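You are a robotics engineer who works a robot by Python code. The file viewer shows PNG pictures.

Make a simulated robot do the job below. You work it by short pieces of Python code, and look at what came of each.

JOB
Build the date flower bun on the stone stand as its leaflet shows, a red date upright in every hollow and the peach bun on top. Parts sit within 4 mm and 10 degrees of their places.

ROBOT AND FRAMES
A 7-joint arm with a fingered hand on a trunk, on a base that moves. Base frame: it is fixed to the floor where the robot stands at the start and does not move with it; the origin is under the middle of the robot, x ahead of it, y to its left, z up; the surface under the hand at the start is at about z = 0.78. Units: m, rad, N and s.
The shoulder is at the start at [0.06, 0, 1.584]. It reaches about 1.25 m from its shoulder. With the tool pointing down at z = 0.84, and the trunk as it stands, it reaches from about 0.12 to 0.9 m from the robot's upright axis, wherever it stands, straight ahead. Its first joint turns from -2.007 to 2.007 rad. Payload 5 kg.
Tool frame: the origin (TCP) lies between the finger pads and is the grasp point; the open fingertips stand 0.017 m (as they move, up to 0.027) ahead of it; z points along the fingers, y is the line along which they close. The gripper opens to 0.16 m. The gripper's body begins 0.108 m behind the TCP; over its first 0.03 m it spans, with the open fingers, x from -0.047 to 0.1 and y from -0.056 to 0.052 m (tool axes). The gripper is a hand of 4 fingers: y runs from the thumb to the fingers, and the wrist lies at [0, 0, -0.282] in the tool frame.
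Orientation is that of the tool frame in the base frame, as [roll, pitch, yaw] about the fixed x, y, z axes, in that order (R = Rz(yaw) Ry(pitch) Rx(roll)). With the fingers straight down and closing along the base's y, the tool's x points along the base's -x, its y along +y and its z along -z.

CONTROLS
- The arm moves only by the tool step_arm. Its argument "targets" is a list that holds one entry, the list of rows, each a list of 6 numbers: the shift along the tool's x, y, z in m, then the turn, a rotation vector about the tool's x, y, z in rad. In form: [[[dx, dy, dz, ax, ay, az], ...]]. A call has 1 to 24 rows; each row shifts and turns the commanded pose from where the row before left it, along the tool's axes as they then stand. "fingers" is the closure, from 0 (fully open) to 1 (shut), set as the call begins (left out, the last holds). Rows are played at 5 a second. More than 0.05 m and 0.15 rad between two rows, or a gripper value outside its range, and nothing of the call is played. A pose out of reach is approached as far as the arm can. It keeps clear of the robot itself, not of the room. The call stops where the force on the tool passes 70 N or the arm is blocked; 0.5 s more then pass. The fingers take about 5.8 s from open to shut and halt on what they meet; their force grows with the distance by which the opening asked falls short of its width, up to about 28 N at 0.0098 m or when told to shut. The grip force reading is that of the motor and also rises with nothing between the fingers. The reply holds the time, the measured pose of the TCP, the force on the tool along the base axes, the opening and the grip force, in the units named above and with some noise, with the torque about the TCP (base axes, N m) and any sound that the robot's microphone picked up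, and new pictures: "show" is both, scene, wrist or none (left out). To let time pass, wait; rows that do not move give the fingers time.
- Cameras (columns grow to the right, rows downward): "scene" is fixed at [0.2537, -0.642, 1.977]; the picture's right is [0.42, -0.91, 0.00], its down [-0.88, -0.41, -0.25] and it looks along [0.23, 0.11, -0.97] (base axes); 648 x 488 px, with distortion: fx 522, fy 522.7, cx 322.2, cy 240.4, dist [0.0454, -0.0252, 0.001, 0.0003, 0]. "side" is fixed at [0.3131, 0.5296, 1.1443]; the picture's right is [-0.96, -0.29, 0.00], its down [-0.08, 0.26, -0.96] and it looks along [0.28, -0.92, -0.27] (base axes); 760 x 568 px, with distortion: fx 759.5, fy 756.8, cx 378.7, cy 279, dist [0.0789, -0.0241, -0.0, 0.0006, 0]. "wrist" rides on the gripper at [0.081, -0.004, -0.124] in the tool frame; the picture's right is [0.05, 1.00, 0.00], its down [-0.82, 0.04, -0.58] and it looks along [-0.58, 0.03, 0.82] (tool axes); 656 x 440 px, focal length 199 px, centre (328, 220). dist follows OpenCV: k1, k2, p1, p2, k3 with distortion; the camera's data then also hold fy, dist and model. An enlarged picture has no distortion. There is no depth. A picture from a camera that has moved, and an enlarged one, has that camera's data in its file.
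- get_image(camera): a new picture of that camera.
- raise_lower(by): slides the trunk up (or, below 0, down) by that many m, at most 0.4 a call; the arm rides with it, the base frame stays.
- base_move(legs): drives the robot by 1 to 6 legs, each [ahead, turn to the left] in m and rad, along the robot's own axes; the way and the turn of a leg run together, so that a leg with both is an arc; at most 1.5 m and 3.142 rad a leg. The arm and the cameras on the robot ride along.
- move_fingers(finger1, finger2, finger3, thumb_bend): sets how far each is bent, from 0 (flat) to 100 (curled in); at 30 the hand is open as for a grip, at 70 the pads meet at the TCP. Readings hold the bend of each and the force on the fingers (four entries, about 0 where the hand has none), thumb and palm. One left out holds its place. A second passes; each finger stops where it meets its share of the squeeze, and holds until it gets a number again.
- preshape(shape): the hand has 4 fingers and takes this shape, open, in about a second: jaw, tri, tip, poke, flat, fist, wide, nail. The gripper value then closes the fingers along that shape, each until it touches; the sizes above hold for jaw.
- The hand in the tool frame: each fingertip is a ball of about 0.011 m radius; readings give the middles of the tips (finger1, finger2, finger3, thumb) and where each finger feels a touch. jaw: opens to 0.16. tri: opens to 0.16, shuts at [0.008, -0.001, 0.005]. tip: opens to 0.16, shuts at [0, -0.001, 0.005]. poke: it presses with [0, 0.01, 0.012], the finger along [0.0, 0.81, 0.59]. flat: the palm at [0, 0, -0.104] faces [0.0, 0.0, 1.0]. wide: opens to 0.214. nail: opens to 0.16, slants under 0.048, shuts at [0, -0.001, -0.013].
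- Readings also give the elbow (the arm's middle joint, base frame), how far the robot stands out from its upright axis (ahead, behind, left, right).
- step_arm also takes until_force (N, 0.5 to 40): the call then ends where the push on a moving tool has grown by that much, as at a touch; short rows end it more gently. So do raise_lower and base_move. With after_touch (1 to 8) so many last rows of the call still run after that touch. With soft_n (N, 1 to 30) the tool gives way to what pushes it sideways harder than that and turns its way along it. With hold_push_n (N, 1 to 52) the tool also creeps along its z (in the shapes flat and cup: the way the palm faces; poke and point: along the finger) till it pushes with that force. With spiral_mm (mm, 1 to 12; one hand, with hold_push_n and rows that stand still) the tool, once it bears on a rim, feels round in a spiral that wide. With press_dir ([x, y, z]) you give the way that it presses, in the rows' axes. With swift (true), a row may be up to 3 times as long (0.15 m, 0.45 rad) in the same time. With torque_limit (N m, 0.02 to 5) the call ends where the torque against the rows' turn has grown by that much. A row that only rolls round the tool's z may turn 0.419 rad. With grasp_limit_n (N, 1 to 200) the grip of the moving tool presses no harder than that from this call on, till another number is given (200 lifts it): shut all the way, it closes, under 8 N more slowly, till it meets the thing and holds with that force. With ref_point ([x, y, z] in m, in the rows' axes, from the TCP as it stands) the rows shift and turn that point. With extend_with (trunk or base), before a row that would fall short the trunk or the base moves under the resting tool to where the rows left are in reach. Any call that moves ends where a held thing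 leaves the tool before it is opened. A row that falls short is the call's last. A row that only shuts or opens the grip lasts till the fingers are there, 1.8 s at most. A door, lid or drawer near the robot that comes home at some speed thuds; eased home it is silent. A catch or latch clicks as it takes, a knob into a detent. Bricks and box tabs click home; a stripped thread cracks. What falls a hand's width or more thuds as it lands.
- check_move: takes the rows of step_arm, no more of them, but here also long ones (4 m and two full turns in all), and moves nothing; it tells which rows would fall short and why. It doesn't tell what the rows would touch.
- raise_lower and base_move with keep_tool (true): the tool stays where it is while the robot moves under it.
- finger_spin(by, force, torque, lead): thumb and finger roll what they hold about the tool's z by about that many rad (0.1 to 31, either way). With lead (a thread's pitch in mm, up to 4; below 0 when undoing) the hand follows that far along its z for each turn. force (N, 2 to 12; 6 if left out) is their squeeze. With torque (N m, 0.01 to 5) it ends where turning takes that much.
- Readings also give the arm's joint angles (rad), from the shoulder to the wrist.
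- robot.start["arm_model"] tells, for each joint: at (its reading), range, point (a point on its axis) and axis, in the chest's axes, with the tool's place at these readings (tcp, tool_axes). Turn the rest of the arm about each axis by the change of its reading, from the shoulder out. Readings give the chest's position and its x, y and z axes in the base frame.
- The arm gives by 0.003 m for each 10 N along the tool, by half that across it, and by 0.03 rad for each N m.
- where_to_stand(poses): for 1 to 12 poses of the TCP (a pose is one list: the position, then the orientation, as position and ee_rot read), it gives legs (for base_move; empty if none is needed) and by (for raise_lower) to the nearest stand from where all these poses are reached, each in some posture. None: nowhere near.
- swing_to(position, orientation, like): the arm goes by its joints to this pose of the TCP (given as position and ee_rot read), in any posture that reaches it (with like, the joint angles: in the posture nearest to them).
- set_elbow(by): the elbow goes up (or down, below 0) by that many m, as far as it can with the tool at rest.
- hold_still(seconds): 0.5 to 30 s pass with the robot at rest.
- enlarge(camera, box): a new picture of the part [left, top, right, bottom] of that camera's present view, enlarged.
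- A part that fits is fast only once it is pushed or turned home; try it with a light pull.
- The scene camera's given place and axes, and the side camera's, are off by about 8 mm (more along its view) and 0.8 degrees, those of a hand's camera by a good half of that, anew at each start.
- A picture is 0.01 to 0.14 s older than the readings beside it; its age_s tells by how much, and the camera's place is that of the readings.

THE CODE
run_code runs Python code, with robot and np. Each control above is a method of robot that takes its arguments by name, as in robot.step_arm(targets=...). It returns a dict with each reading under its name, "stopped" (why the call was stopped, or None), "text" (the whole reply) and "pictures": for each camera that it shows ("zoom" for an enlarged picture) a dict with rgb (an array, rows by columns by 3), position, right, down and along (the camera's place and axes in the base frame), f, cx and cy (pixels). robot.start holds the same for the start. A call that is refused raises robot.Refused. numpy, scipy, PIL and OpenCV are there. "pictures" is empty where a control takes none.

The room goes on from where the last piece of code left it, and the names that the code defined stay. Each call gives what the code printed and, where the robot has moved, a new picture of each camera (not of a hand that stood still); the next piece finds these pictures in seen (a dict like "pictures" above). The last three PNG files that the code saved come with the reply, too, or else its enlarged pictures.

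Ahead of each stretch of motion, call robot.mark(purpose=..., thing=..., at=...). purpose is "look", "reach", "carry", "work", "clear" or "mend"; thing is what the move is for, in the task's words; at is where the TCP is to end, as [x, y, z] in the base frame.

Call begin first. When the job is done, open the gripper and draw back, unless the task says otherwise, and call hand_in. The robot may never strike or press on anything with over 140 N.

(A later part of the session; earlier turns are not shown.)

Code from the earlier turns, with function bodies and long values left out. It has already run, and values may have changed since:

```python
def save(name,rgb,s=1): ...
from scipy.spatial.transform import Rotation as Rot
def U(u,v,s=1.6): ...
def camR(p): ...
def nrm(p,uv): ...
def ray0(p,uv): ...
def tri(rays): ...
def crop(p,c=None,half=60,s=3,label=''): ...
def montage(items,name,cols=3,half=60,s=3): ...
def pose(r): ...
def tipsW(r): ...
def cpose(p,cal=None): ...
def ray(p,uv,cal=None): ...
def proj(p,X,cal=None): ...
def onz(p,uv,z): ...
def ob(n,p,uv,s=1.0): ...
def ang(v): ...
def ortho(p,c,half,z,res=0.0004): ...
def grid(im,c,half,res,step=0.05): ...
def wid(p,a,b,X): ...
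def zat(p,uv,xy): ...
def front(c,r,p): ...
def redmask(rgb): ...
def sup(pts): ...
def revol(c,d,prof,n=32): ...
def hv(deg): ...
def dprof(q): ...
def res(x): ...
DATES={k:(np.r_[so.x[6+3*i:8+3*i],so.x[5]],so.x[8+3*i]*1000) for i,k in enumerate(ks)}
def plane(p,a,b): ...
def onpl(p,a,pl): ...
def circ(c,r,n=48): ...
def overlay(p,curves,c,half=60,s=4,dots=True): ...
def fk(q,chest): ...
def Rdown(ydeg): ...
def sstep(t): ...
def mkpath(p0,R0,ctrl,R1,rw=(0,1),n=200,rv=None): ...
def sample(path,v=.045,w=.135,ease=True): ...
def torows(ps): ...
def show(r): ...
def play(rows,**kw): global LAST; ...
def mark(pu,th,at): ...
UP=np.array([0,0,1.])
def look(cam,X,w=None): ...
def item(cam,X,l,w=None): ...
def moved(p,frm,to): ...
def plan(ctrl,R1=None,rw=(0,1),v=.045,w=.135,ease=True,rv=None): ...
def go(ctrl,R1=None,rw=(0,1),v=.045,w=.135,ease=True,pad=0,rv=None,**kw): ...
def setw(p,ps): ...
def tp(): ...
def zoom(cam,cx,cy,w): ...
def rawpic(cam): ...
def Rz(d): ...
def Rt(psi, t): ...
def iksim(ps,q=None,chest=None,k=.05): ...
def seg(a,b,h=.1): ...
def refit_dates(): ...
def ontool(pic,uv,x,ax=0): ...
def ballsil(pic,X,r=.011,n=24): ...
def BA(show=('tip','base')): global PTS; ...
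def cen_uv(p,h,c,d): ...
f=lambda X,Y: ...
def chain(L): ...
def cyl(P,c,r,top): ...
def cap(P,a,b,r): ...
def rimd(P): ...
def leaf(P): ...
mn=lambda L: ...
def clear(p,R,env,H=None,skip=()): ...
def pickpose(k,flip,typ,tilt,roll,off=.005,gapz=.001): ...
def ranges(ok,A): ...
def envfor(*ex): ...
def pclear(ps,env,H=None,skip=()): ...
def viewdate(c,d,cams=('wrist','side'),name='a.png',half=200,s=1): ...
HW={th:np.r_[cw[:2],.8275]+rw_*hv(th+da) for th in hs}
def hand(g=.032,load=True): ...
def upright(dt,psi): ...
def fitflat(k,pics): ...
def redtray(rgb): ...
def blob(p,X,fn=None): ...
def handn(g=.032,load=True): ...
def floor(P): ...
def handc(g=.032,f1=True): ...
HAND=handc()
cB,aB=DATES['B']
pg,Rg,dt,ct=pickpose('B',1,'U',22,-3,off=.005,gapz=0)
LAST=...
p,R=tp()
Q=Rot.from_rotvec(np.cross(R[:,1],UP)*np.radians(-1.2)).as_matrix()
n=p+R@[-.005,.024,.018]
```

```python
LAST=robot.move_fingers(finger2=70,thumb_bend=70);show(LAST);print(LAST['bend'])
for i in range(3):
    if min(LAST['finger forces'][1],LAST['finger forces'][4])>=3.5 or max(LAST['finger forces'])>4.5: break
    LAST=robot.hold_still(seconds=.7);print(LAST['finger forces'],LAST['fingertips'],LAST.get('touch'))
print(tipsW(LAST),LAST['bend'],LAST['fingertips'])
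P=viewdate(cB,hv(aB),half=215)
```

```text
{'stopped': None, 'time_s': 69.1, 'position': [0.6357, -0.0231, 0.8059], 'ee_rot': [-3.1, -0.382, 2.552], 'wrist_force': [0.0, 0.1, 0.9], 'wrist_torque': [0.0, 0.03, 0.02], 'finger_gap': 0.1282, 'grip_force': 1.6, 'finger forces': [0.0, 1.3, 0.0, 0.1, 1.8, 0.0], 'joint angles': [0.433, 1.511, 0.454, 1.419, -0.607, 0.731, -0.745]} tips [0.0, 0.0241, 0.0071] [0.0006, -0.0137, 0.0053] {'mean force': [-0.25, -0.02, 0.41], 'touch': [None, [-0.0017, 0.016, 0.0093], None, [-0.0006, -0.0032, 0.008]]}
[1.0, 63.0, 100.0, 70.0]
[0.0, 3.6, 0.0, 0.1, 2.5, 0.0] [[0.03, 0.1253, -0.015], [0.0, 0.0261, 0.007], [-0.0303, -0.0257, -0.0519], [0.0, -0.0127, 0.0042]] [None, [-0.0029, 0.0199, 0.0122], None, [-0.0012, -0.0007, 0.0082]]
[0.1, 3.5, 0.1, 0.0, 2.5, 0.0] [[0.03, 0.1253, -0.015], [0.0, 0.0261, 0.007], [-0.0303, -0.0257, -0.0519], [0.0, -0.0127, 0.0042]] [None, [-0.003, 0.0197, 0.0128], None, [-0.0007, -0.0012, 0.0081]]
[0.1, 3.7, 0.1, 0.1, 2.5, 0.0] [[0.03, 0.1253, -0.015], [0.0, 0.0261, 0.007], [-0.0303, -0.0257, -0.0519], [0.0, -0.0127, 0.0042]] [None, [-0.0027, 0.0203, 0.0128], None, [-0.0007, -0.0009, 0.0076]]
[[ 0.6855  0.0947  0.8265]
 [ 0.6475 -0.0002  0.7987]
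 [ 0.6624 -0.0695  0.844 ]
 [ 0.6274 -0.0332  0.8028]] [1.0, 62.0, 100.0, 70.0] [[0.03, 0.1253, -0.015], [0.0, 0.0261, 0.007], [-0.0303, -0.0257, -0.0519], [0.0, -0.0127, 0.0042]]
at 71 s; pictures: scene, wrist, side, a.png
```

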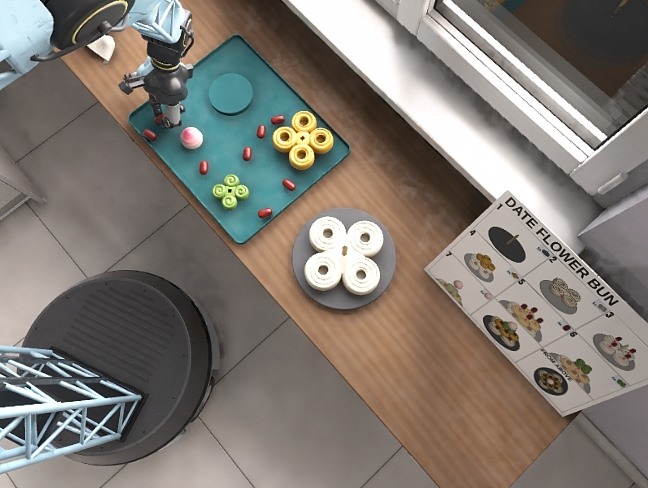

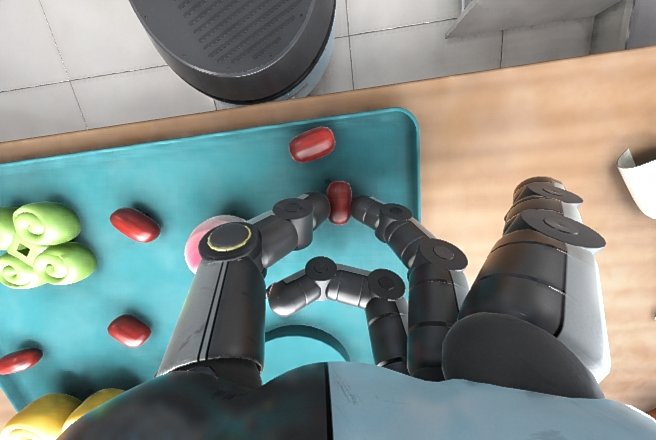

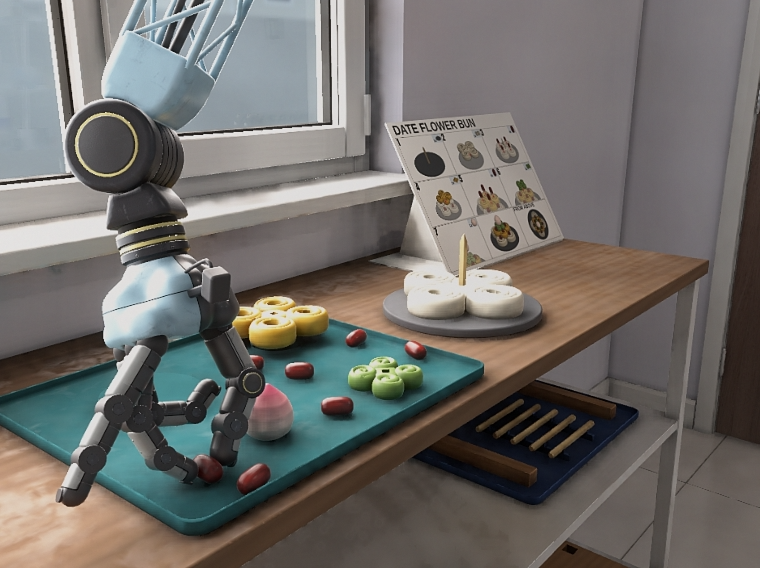

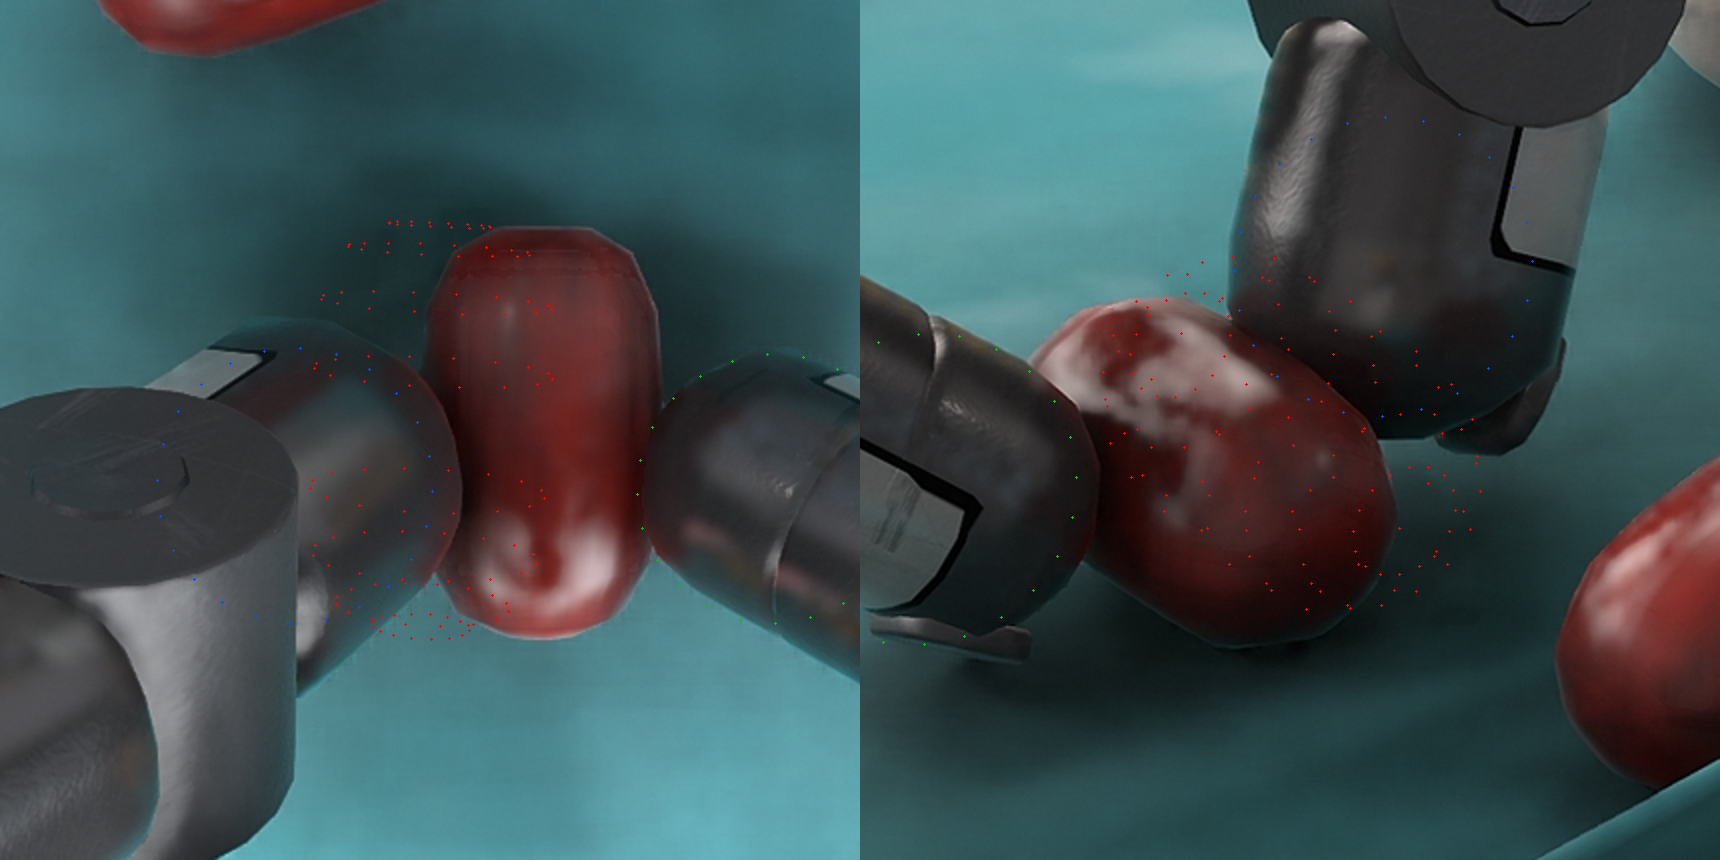

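```python
p,R=tp();cB2=cB+hv(aB+90)*.0092;CT=R.T@(cB2-p);DT=R.T@hv(aB+180)
mark('carry','red date',HW[153.5]+UP*.015)
r=go([p+UP*.024],v=.008,pad=2)
p,R=tp();P=viewdate(p+R@CT,R@DT,half=215)
```

```text
{'stopped': 'stopped in row 6: the held thing left the tool; the commanded pose is now the measured one', 'time_s': 72.5, 'position': [0.6363, -0.0228, 0.8286], 'ee_rot': [-3.1, -0.38, 2.555], 'wrist_force': [-0.1, -0.5, 0.3], 'wrist_torque': [0.05, 0.02, 0.0], 'finger_gap': 0.1279, 'grip_force': 0.1, 'finger forces': [0.0, 0.0, 0.0, 0.0, 0.0, 0.1], 'joint angles': [0.438, 1.468, 0.457, 1.457, -0.6, 0.735, -0.738]} tips [0.0, 0.0232, 0.0072] [-0.0005, -0.0127, 0.0042] {"joints allow a turn about the tool's z of": [4.887, -2.618], 'stopped in row 6': 'the held thing left the tool; the commanded pose is now the measured one'}
rows 6 at [ 0.6363 -0.0228  0.8286] err [ 0.0006  0.0005 -0.0016] [-0.0011 -0.0017  0.003 ]
at 73 s; pictures: scene, wrist, side, a.png
```

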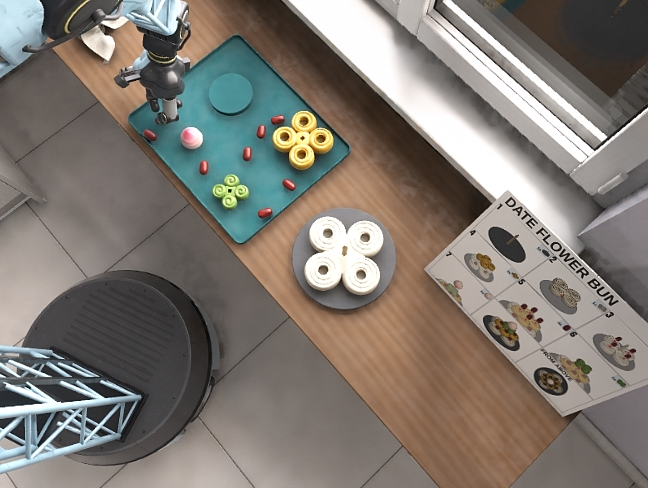

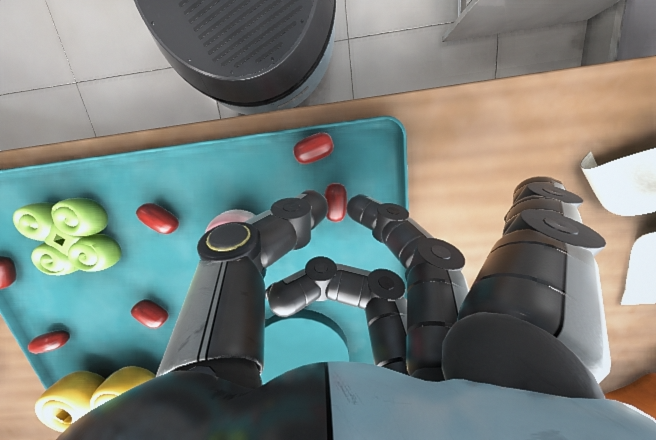

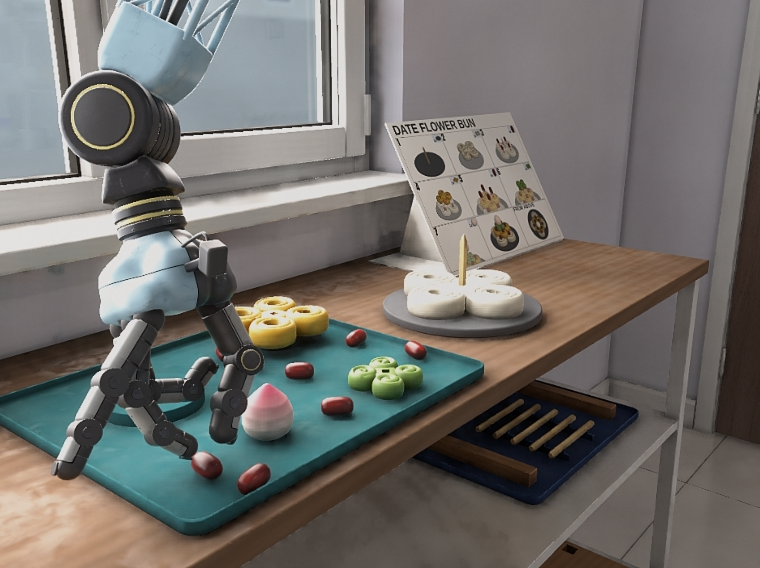

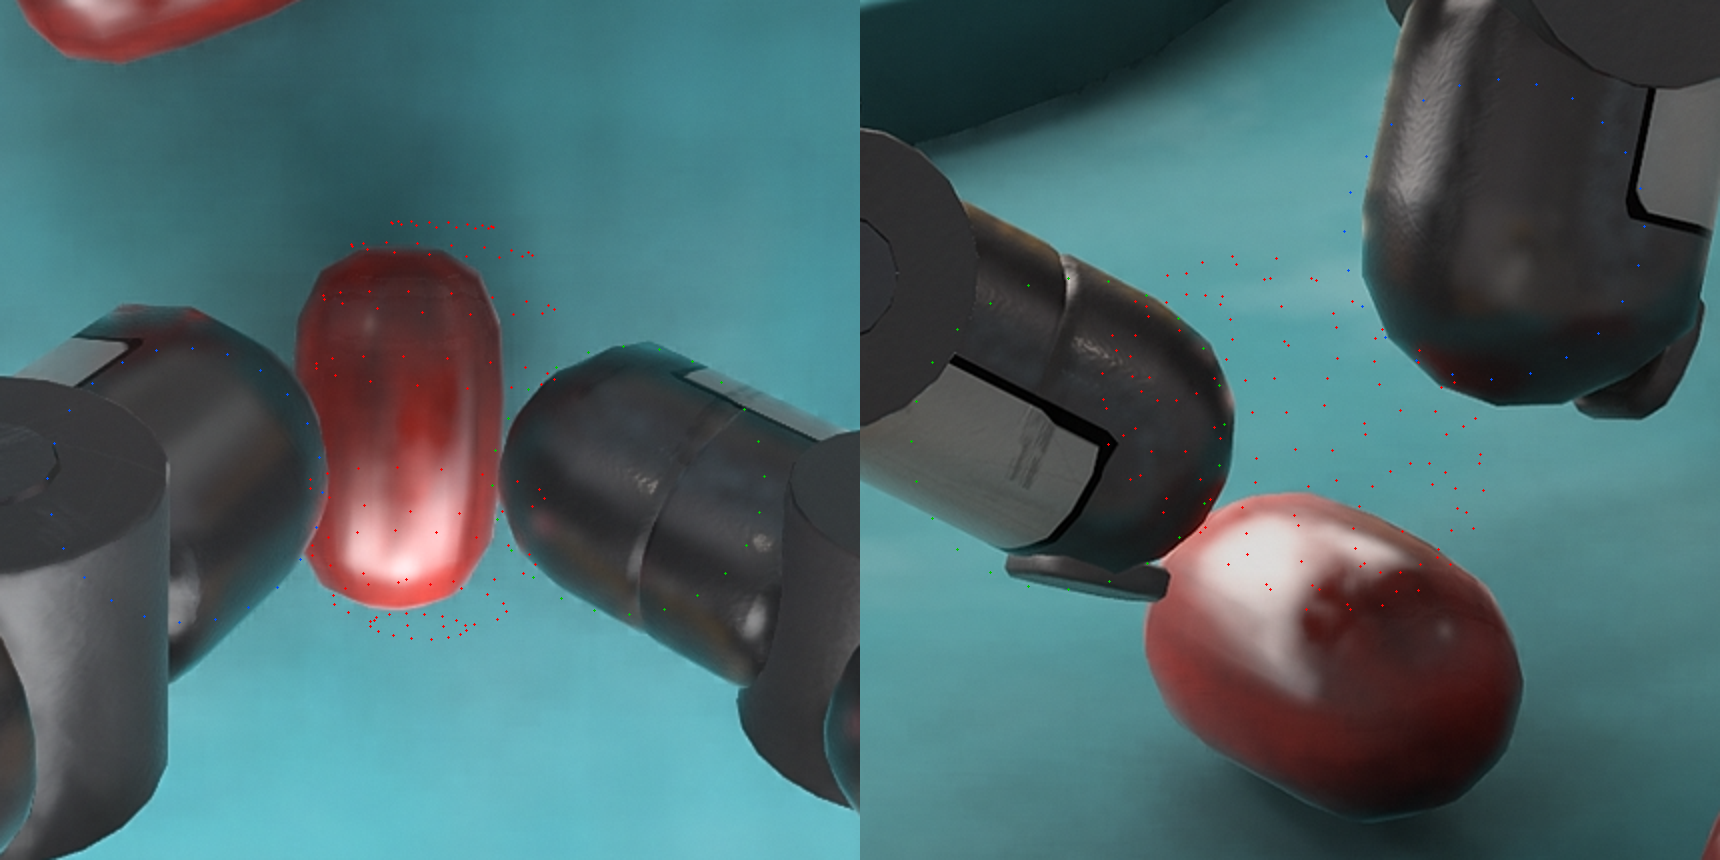

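```python
mark('mend','red date',pg)
LAST=robot.move_fingers(finger2=62,thumb_bend=63);show(LAST);print(LAST['bend'])
DATES['B']=(cB2,aB);DATES['B']=fitflat('B',[look('wrist',cB2)]);cB,aB=DATES['B'];fitflat('B',[look('side',cB2)])
pg,Rg,dt,ct=pickpose('B',1,'U',31,-1.5,off=.004,gapz=0);print(pg,dt,ct,clear(pg,Rg,envfor('dB'),skip=('floor',)))
P=viewdate(cB,hv(aB),half=215)
```

```text
{'stopped': None, 'time_s': 73.8, 'position': [0.6363, -0.0227, 0.8283], 'ee_rot': [-3.098, -0.383, 2.552], 'wrist_force': [-0.9, 0.0, 0.2], 'wrist_torque': [-0.01, 0.02, 0.0], 'finger_gap': 0.1352, 'grip_force': 0.1, 'finger forces': [0.0, 0.0, 0.0, 0.0, 0.0, 0.0], 'joint angles': [0.438, 1.47, 0.459, 1.457, -0.599, 0.737, -0.738]} tips [0.0007, 0.0258, 0.0053] [-0.0001, -0.0209, 0.0041] {'mean force': [-0.01, 0.04, -0.37]}
[1.0, 62.0, 100.0, 65.0]
B fit [ 0.6385 -0.0119] -30.806524828174712 moved [0.0036 0.0028] rms 1.75
B fit [ 0.638  -0.0133] -33.35713641016958 moved [-0.0005 -0.0014] rms 1.7
[ 0.6448 -0.0142  0.8056] [0.8572 0.     0.515 ] [-0.0002 -0.001   0.0131] (0.00845601752805184, 'f2', 'rim')
at 74 s; pictures: scene, wrist, side, a.png
```

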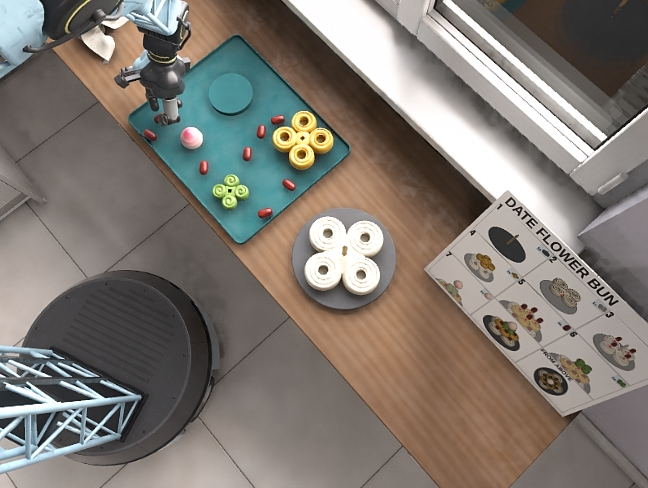

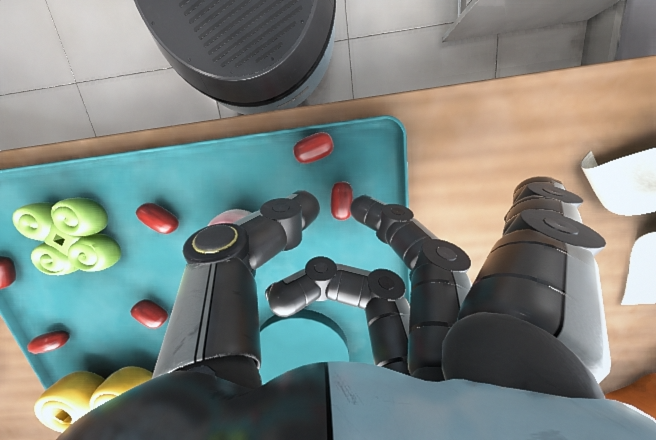

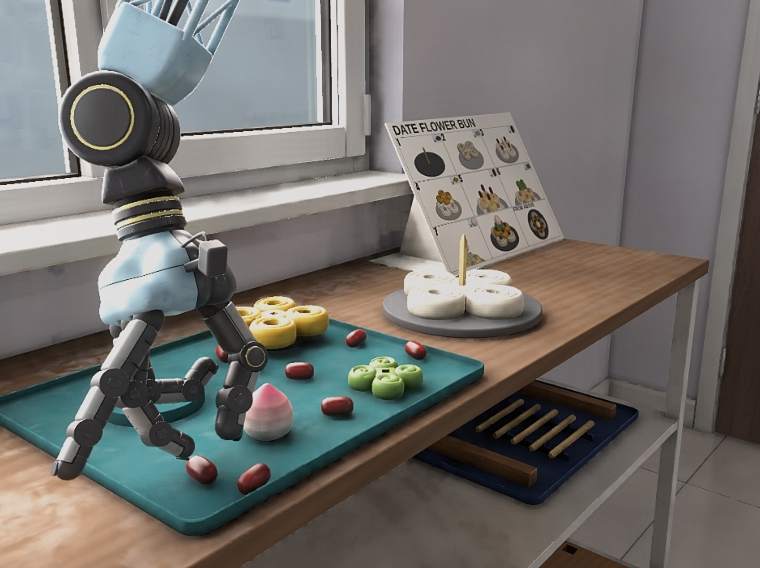

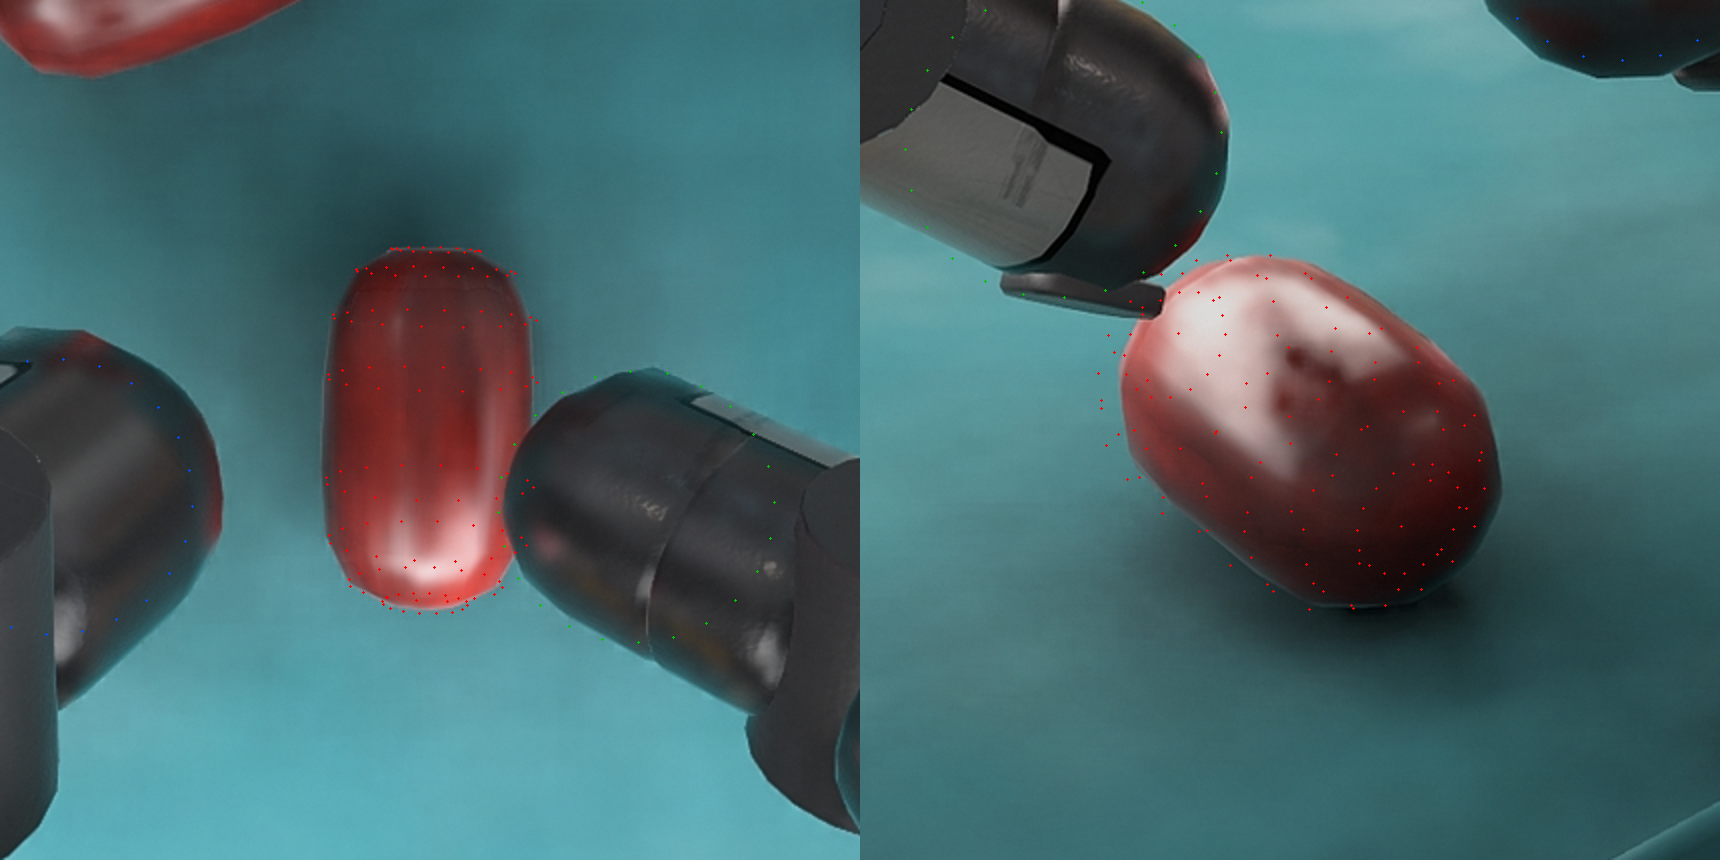

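```python
DATES['B']=(cB+[-.0003,-.0006,0],-31.5);cB,aB=DATES['B']
pg,Rg,dt,ct=pickpose('B',1,'U',35,-1.5,off=.003,gapz=0);print(pg,clear(pg,Rg,envfor('dB'),skip=('floor',)))
mark('mend','red date',pg)
r=go([pg+UP*.018,pg+UP*.012,pg+UP*.003],Rg,rw=(0,.7),v=.008,pad=3,grasp_limit_n=3);print(LAST['bend'],tipsW(LAST))
P=viewdate(cB,hv(aB),half=215)
```

```text
[ 0.6439 -0.0145  0.8052] (0.00826240970697791, 'f2', 'rim')
{'stopped': None, 'time_s': 75.7, 'position': [0.6449, -0.0146, 0.8096], 'ee_rot': [-3.113, -0.61, 2.577], 'wrist_force': [0.2, -0.7, 0.4], 'wrist_torque': [0.01, -0.02, 0.03], 'finger_gap': 0.1405, 'grip_force': 0.0, 'finger forces': [0.0, 0.0, 0.0, 0.0, 0.0, 0.1], 'joint angles': [0.457, 1.639, 0.55, 1.169, -0.499, 1.063, -0.923]} tips [0.0007, 0.0258, 0.0053] [0.0002, -0.0256, 0.0039] {'mean force': [-0.42, -0.42, 0.12], "joints allow a turn about the tool's z of": [4.712, -2.269]}
rows 6 at [ 0.6449 -0.0146  0.8096] err [ 0.001  -0.0001  0.0014] [ 0.002  -0.002   0.0016]
[1.0, 62.0, 100.0, 63.0] [[ 0.6969  0.1012  0.8361]
 [ 0.6552  0.0092  0.8051]
 [ 0.6784 -0.0645  0.8354]
 [ 0.6295 -0.0353  0.8071]]
at 76 s; pictures: scene, wrist, side, a.png
```

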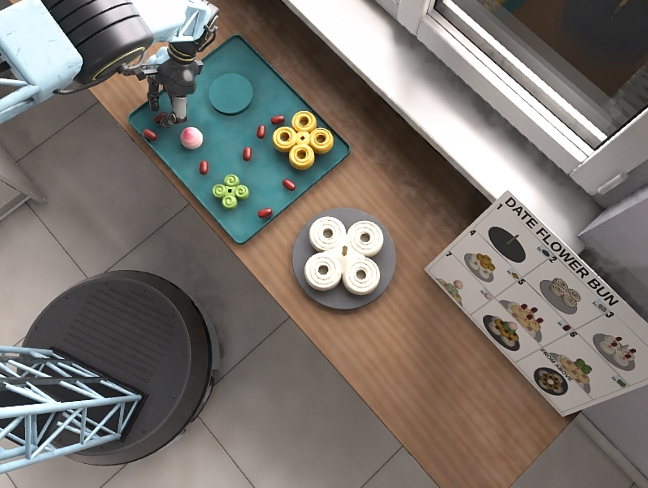

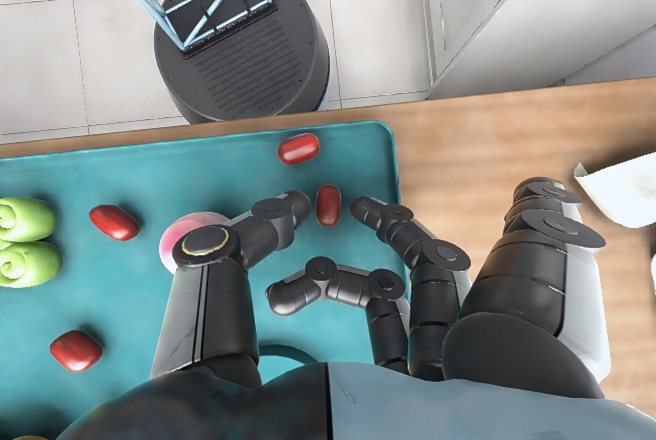

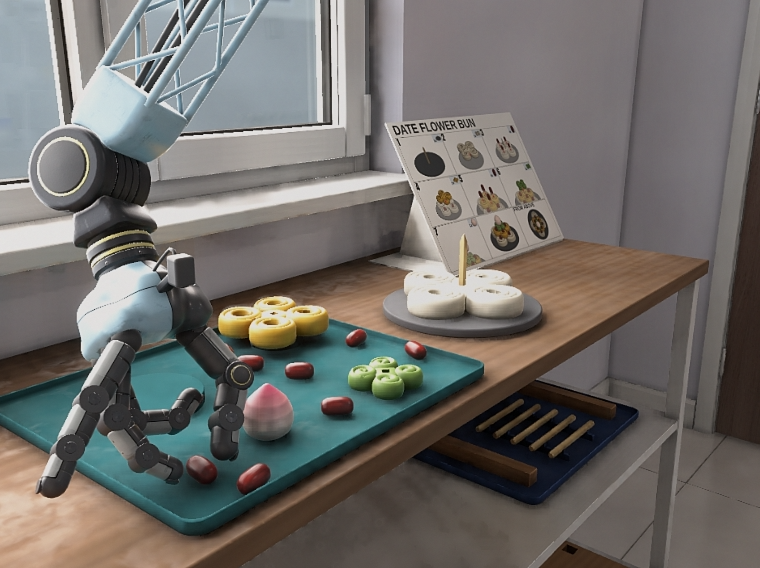

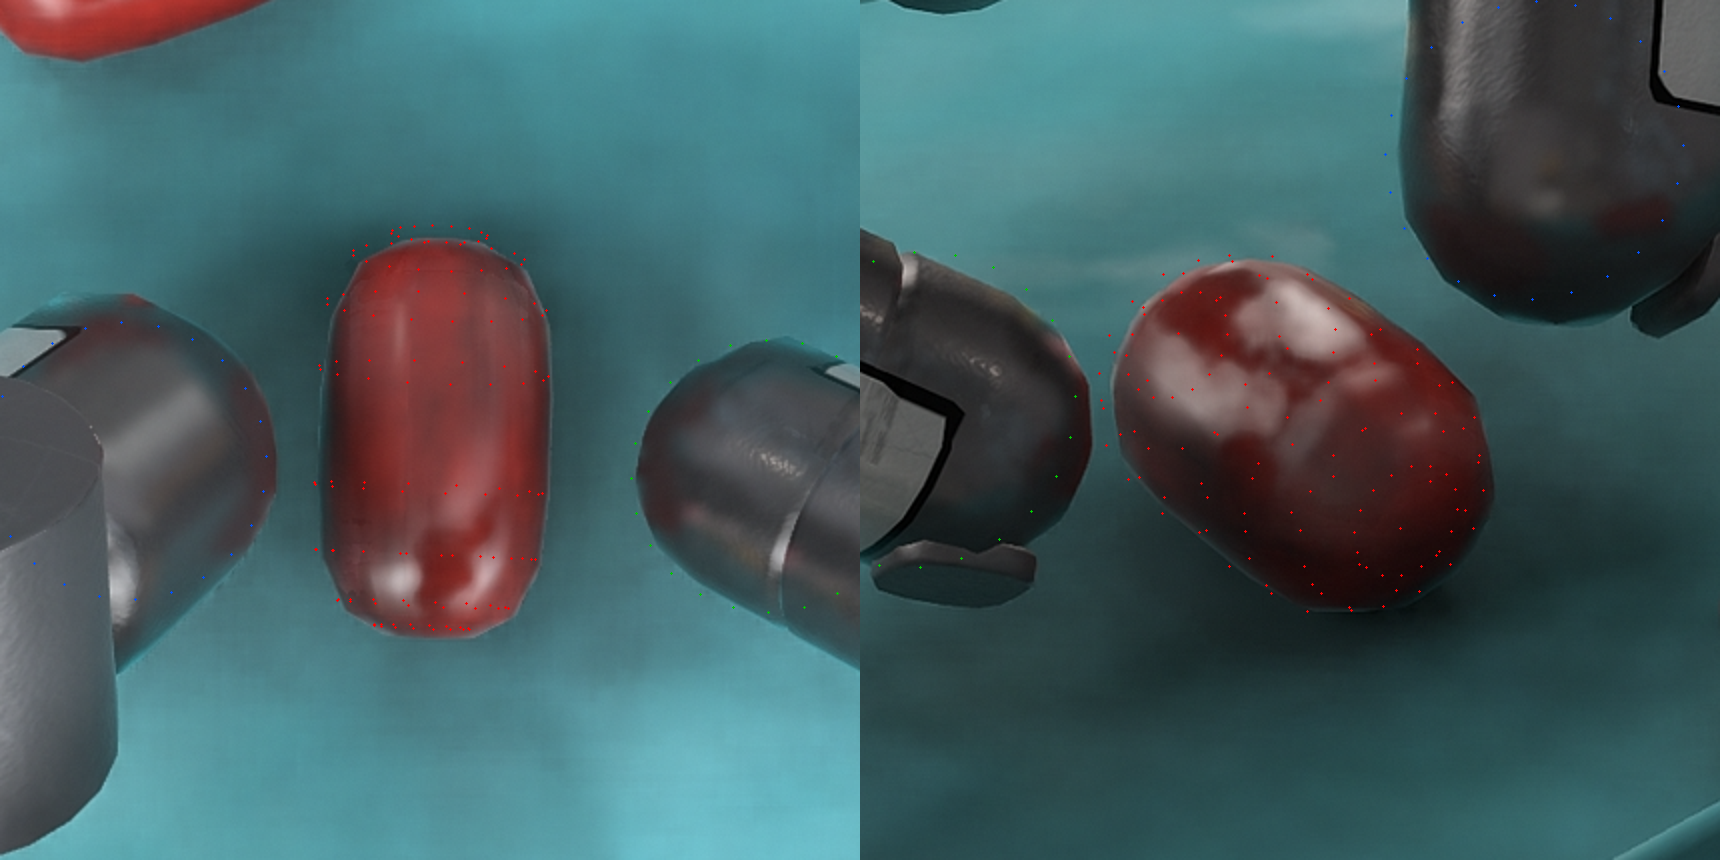

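```python
def brief():
    p,R=tp();T=tipsW(LAST);t=LAST.get('touch') or [None]*4
    print(LAST['time_s'],'z',p[2],'ballz',T[[1,3],2],'y',LAST['fingertips'][1][1],LAST['fingertips'][3][1],'F',LAST['finger forces'][1],LAST['finger forces'][4],'W',LAST.get('mean force',LAST['wrist_force']),'touch',[None if x is None else (x,round((p+R@x)[2],4)) for x in(t[1],t[3])],LAST['bend'])
p,R=tp()
r=go([p-UP*.0035+hv(aB+180)*.001],v=.002,ease=False);brief()
LAST=robot.move_fingers(finger2=70,thumb_bend=70);brief()
for i in range(3):
    if min(LAST['finger forces'][1],LAST['finger forces'][4])>=1.5: break
    LAST=robot.hold_still(seconds=.7);brief()
P=viewdate(cB,hv(aB),half=215)
```

```text
{'stopped': None, 'time_s': 76.4, 'position': [0.6419, -0.0145, 0.8059], 'ee_rot': [-3.112, -0.61, 2.578], 'wrist_force': [-0.1, -0.5, -0.3], 'wrist_torque': [-0.02, 0.02, -0.03], 'finger_gap': 0.1405, 'grip_force': 0.2, 'finger forces': [0.0, 0.0, 0.1, 0.1, 0.0, 0.0], 'joint angles': [0.456, 1.646, 0.548, 1.164, -0.499, 1.061, -0.925]} tips [0.0007, 0.0258, 0.0053] [0.0002, -0.0256, 0.0039] {"joints allow a turn about the tool's z of": [4.712, -2.269]}
rows 2 at [ 0.6419 -0.0145  0.8059] err [-0.0021 -0.0004 -0.0002] [-0.0007  0.0004  0.0016]
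76.4 z 0.8059 ballz [0.8013 0.8034] y 0.0258 -0.0256 F 0.0 0.0 W [-0.1, -0.5, -0.3] touch [None, None] [1.0, 62.0, 100.0, 63.0]
77.7 z 0.8059 ballz [0.8    0.8033] y 0.0245 -0.0221 F 0.1 0.0 W [0.04, -0.03, 0.09] touch [None, None] [1.0, 63.0, 100.0, 66.0]
78.4 z 0.806 ballz [0.7996 0.8033] y 0.0213 -0.0188 F 0.0 0.0 W [0.13, 0.0, 0.42] touch [None, None] [1.0, 64.0, 100.0, 67.0]
79.1 z 0.8061 ballz [0.7997 0.8025] y 0.0213 -0.0182 F 0.6 1.2 W [0.02, -0.36, 0.13] touch [([-0.0012, 0.0122, 0.0085], np.float64(0.7982)), ([-0.0036, -0.0072, 0.0093], np.float64(0.7966))] [1.0, 64.0, 100.0, 68.0]
79.8 z 0.8063 ballz [0.7999 0.8028] y 0.0213 -0.0171 F 0.8 1.9 W [-0.07, -0.82, 0.68] touch [([-0.001, 0.0119, 0.0086], np.float64(0.7984)), ([-0.0032, -0.0075, 0.0091], np.float64(0.7972))] [1.0, 64.0, 100.0, 69.0]
at 80 s; pictures: scene, wrist, side, a.png
```

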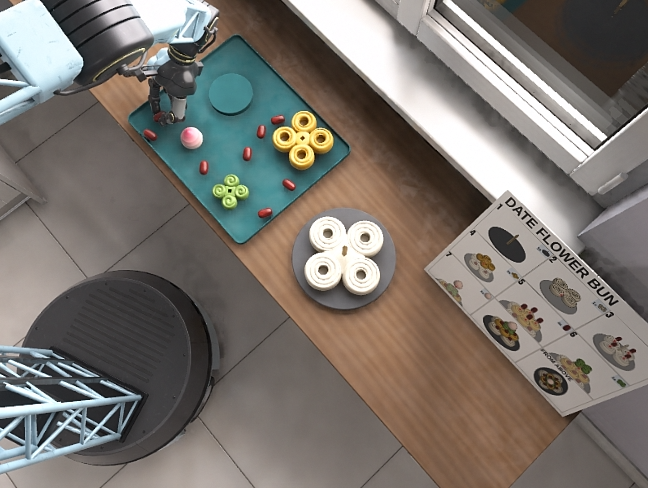

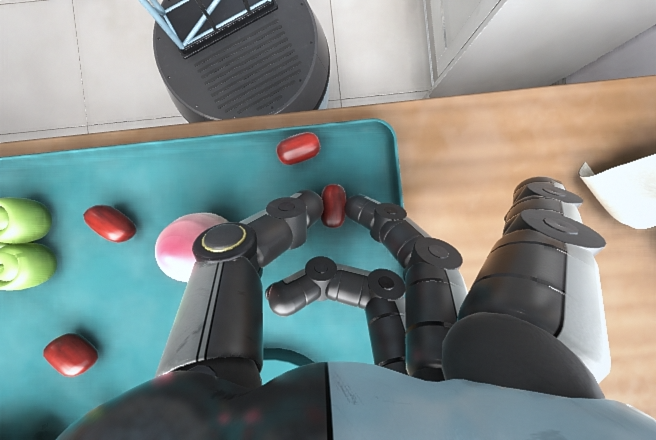

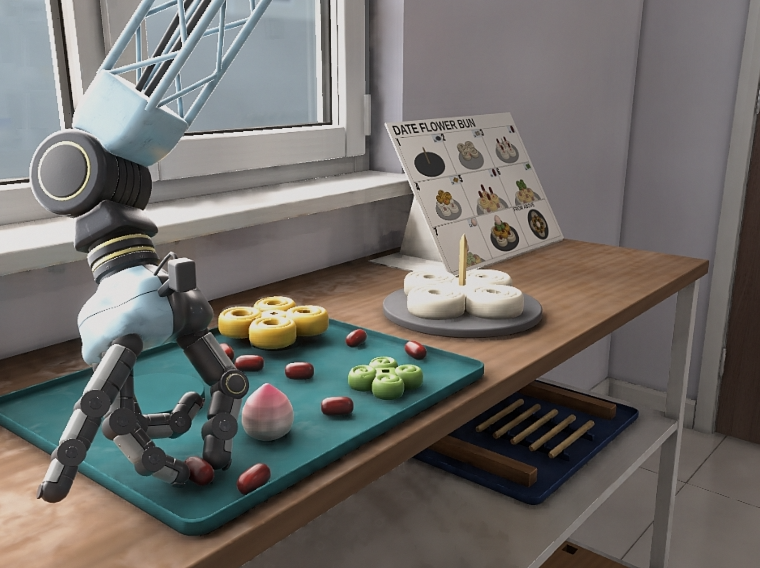

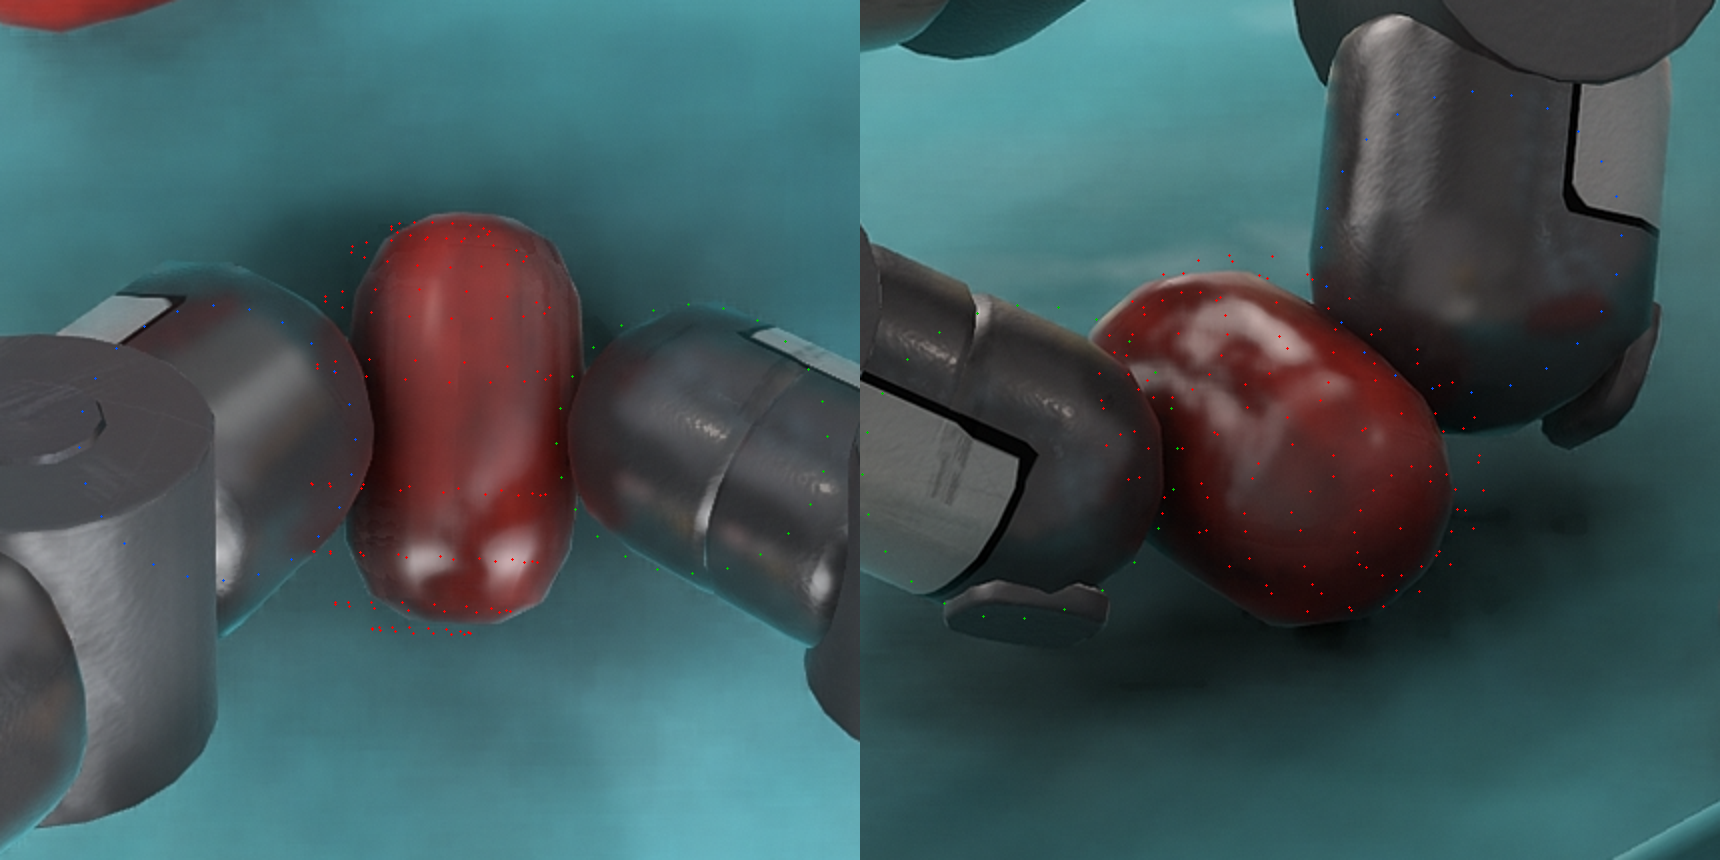

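```python
p,R=tp()
r=go([p-UP*.003],v=.001,ease=False,until_force=4);brief()
LAST=robot.hold_still(seconds=.7);brief()
P=viewdate(cB,hv(aB),half=215)
```

```text
{'stopped': "stopped in row 4: the force on the tool changed by as much as was asked; the commanded pose now lies on the row's line, as far along as the tool got", 'time_s': 81.2, 'position': [0.6423, -0.0147, 0.8052], 'ee_rot': [-3.114, -0.612, 2.578], 'wrist_force': [-0.5, 0.2, 2.2], 'wrist_torque': [-0.01, 0.02, 0.03], 'finger_gap': 0.1319, 'grip_force': 2.1, 'finger forces': [0.0, 0.8, 0.0, 0.0, 2.7, 0.0], 'joint angles': [0.456, 1.646, 0.546, 1.162, -0.499, 1.061, -0.927]} tips [0.0001, 0.0213, 0.0073] [-0.0005, -0.0166, 0.0061] {'touch': [None, [-0.0007, 0.0134, 0.0092], None, [-0.0035, -0.0109, 0.0128]], "joints allow a turn about the tool's z of": [4.712, -2.269], 'stopped in row 4': "the force on the tool changed by as much as was asked; the commanded pose now lies on the row's line, as far along as the tool got"}
rows 4 at [ 0.6423 -0.0147  0.8052] err [0.0003 0.     0.0019] [0. 0. 0.]
81.2 z 0.8052 ballz [0.7988 0.8003] y 0.0213 -0.0166 F 0.8 2.7 W [-0.5, 0.2, 2.2] touch [([-0.0007, 0.0134, 0.0092], np.float64(0.797)), ([-0.0035, -0.0109, 0.0128], np.float64(0.793))] [1.0, 64.0, 100.0, 69.0]
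81.9 z 0.8052 ballz [0.7988 0.8003] y 0.0213 -0.0166 F 1.0 2.4 W [-0.46, -0.5, 2.03] touch [([-0.0011, 0.0128, 0.0087], np.float64(0.7972)), ([-0.0035, -0.0092, 0.0125], np.float64(0.7932))] [1.0, 64.0, 100.0, 69.0]
at 82 s; pictures: scene, wrist, side, a.png
```

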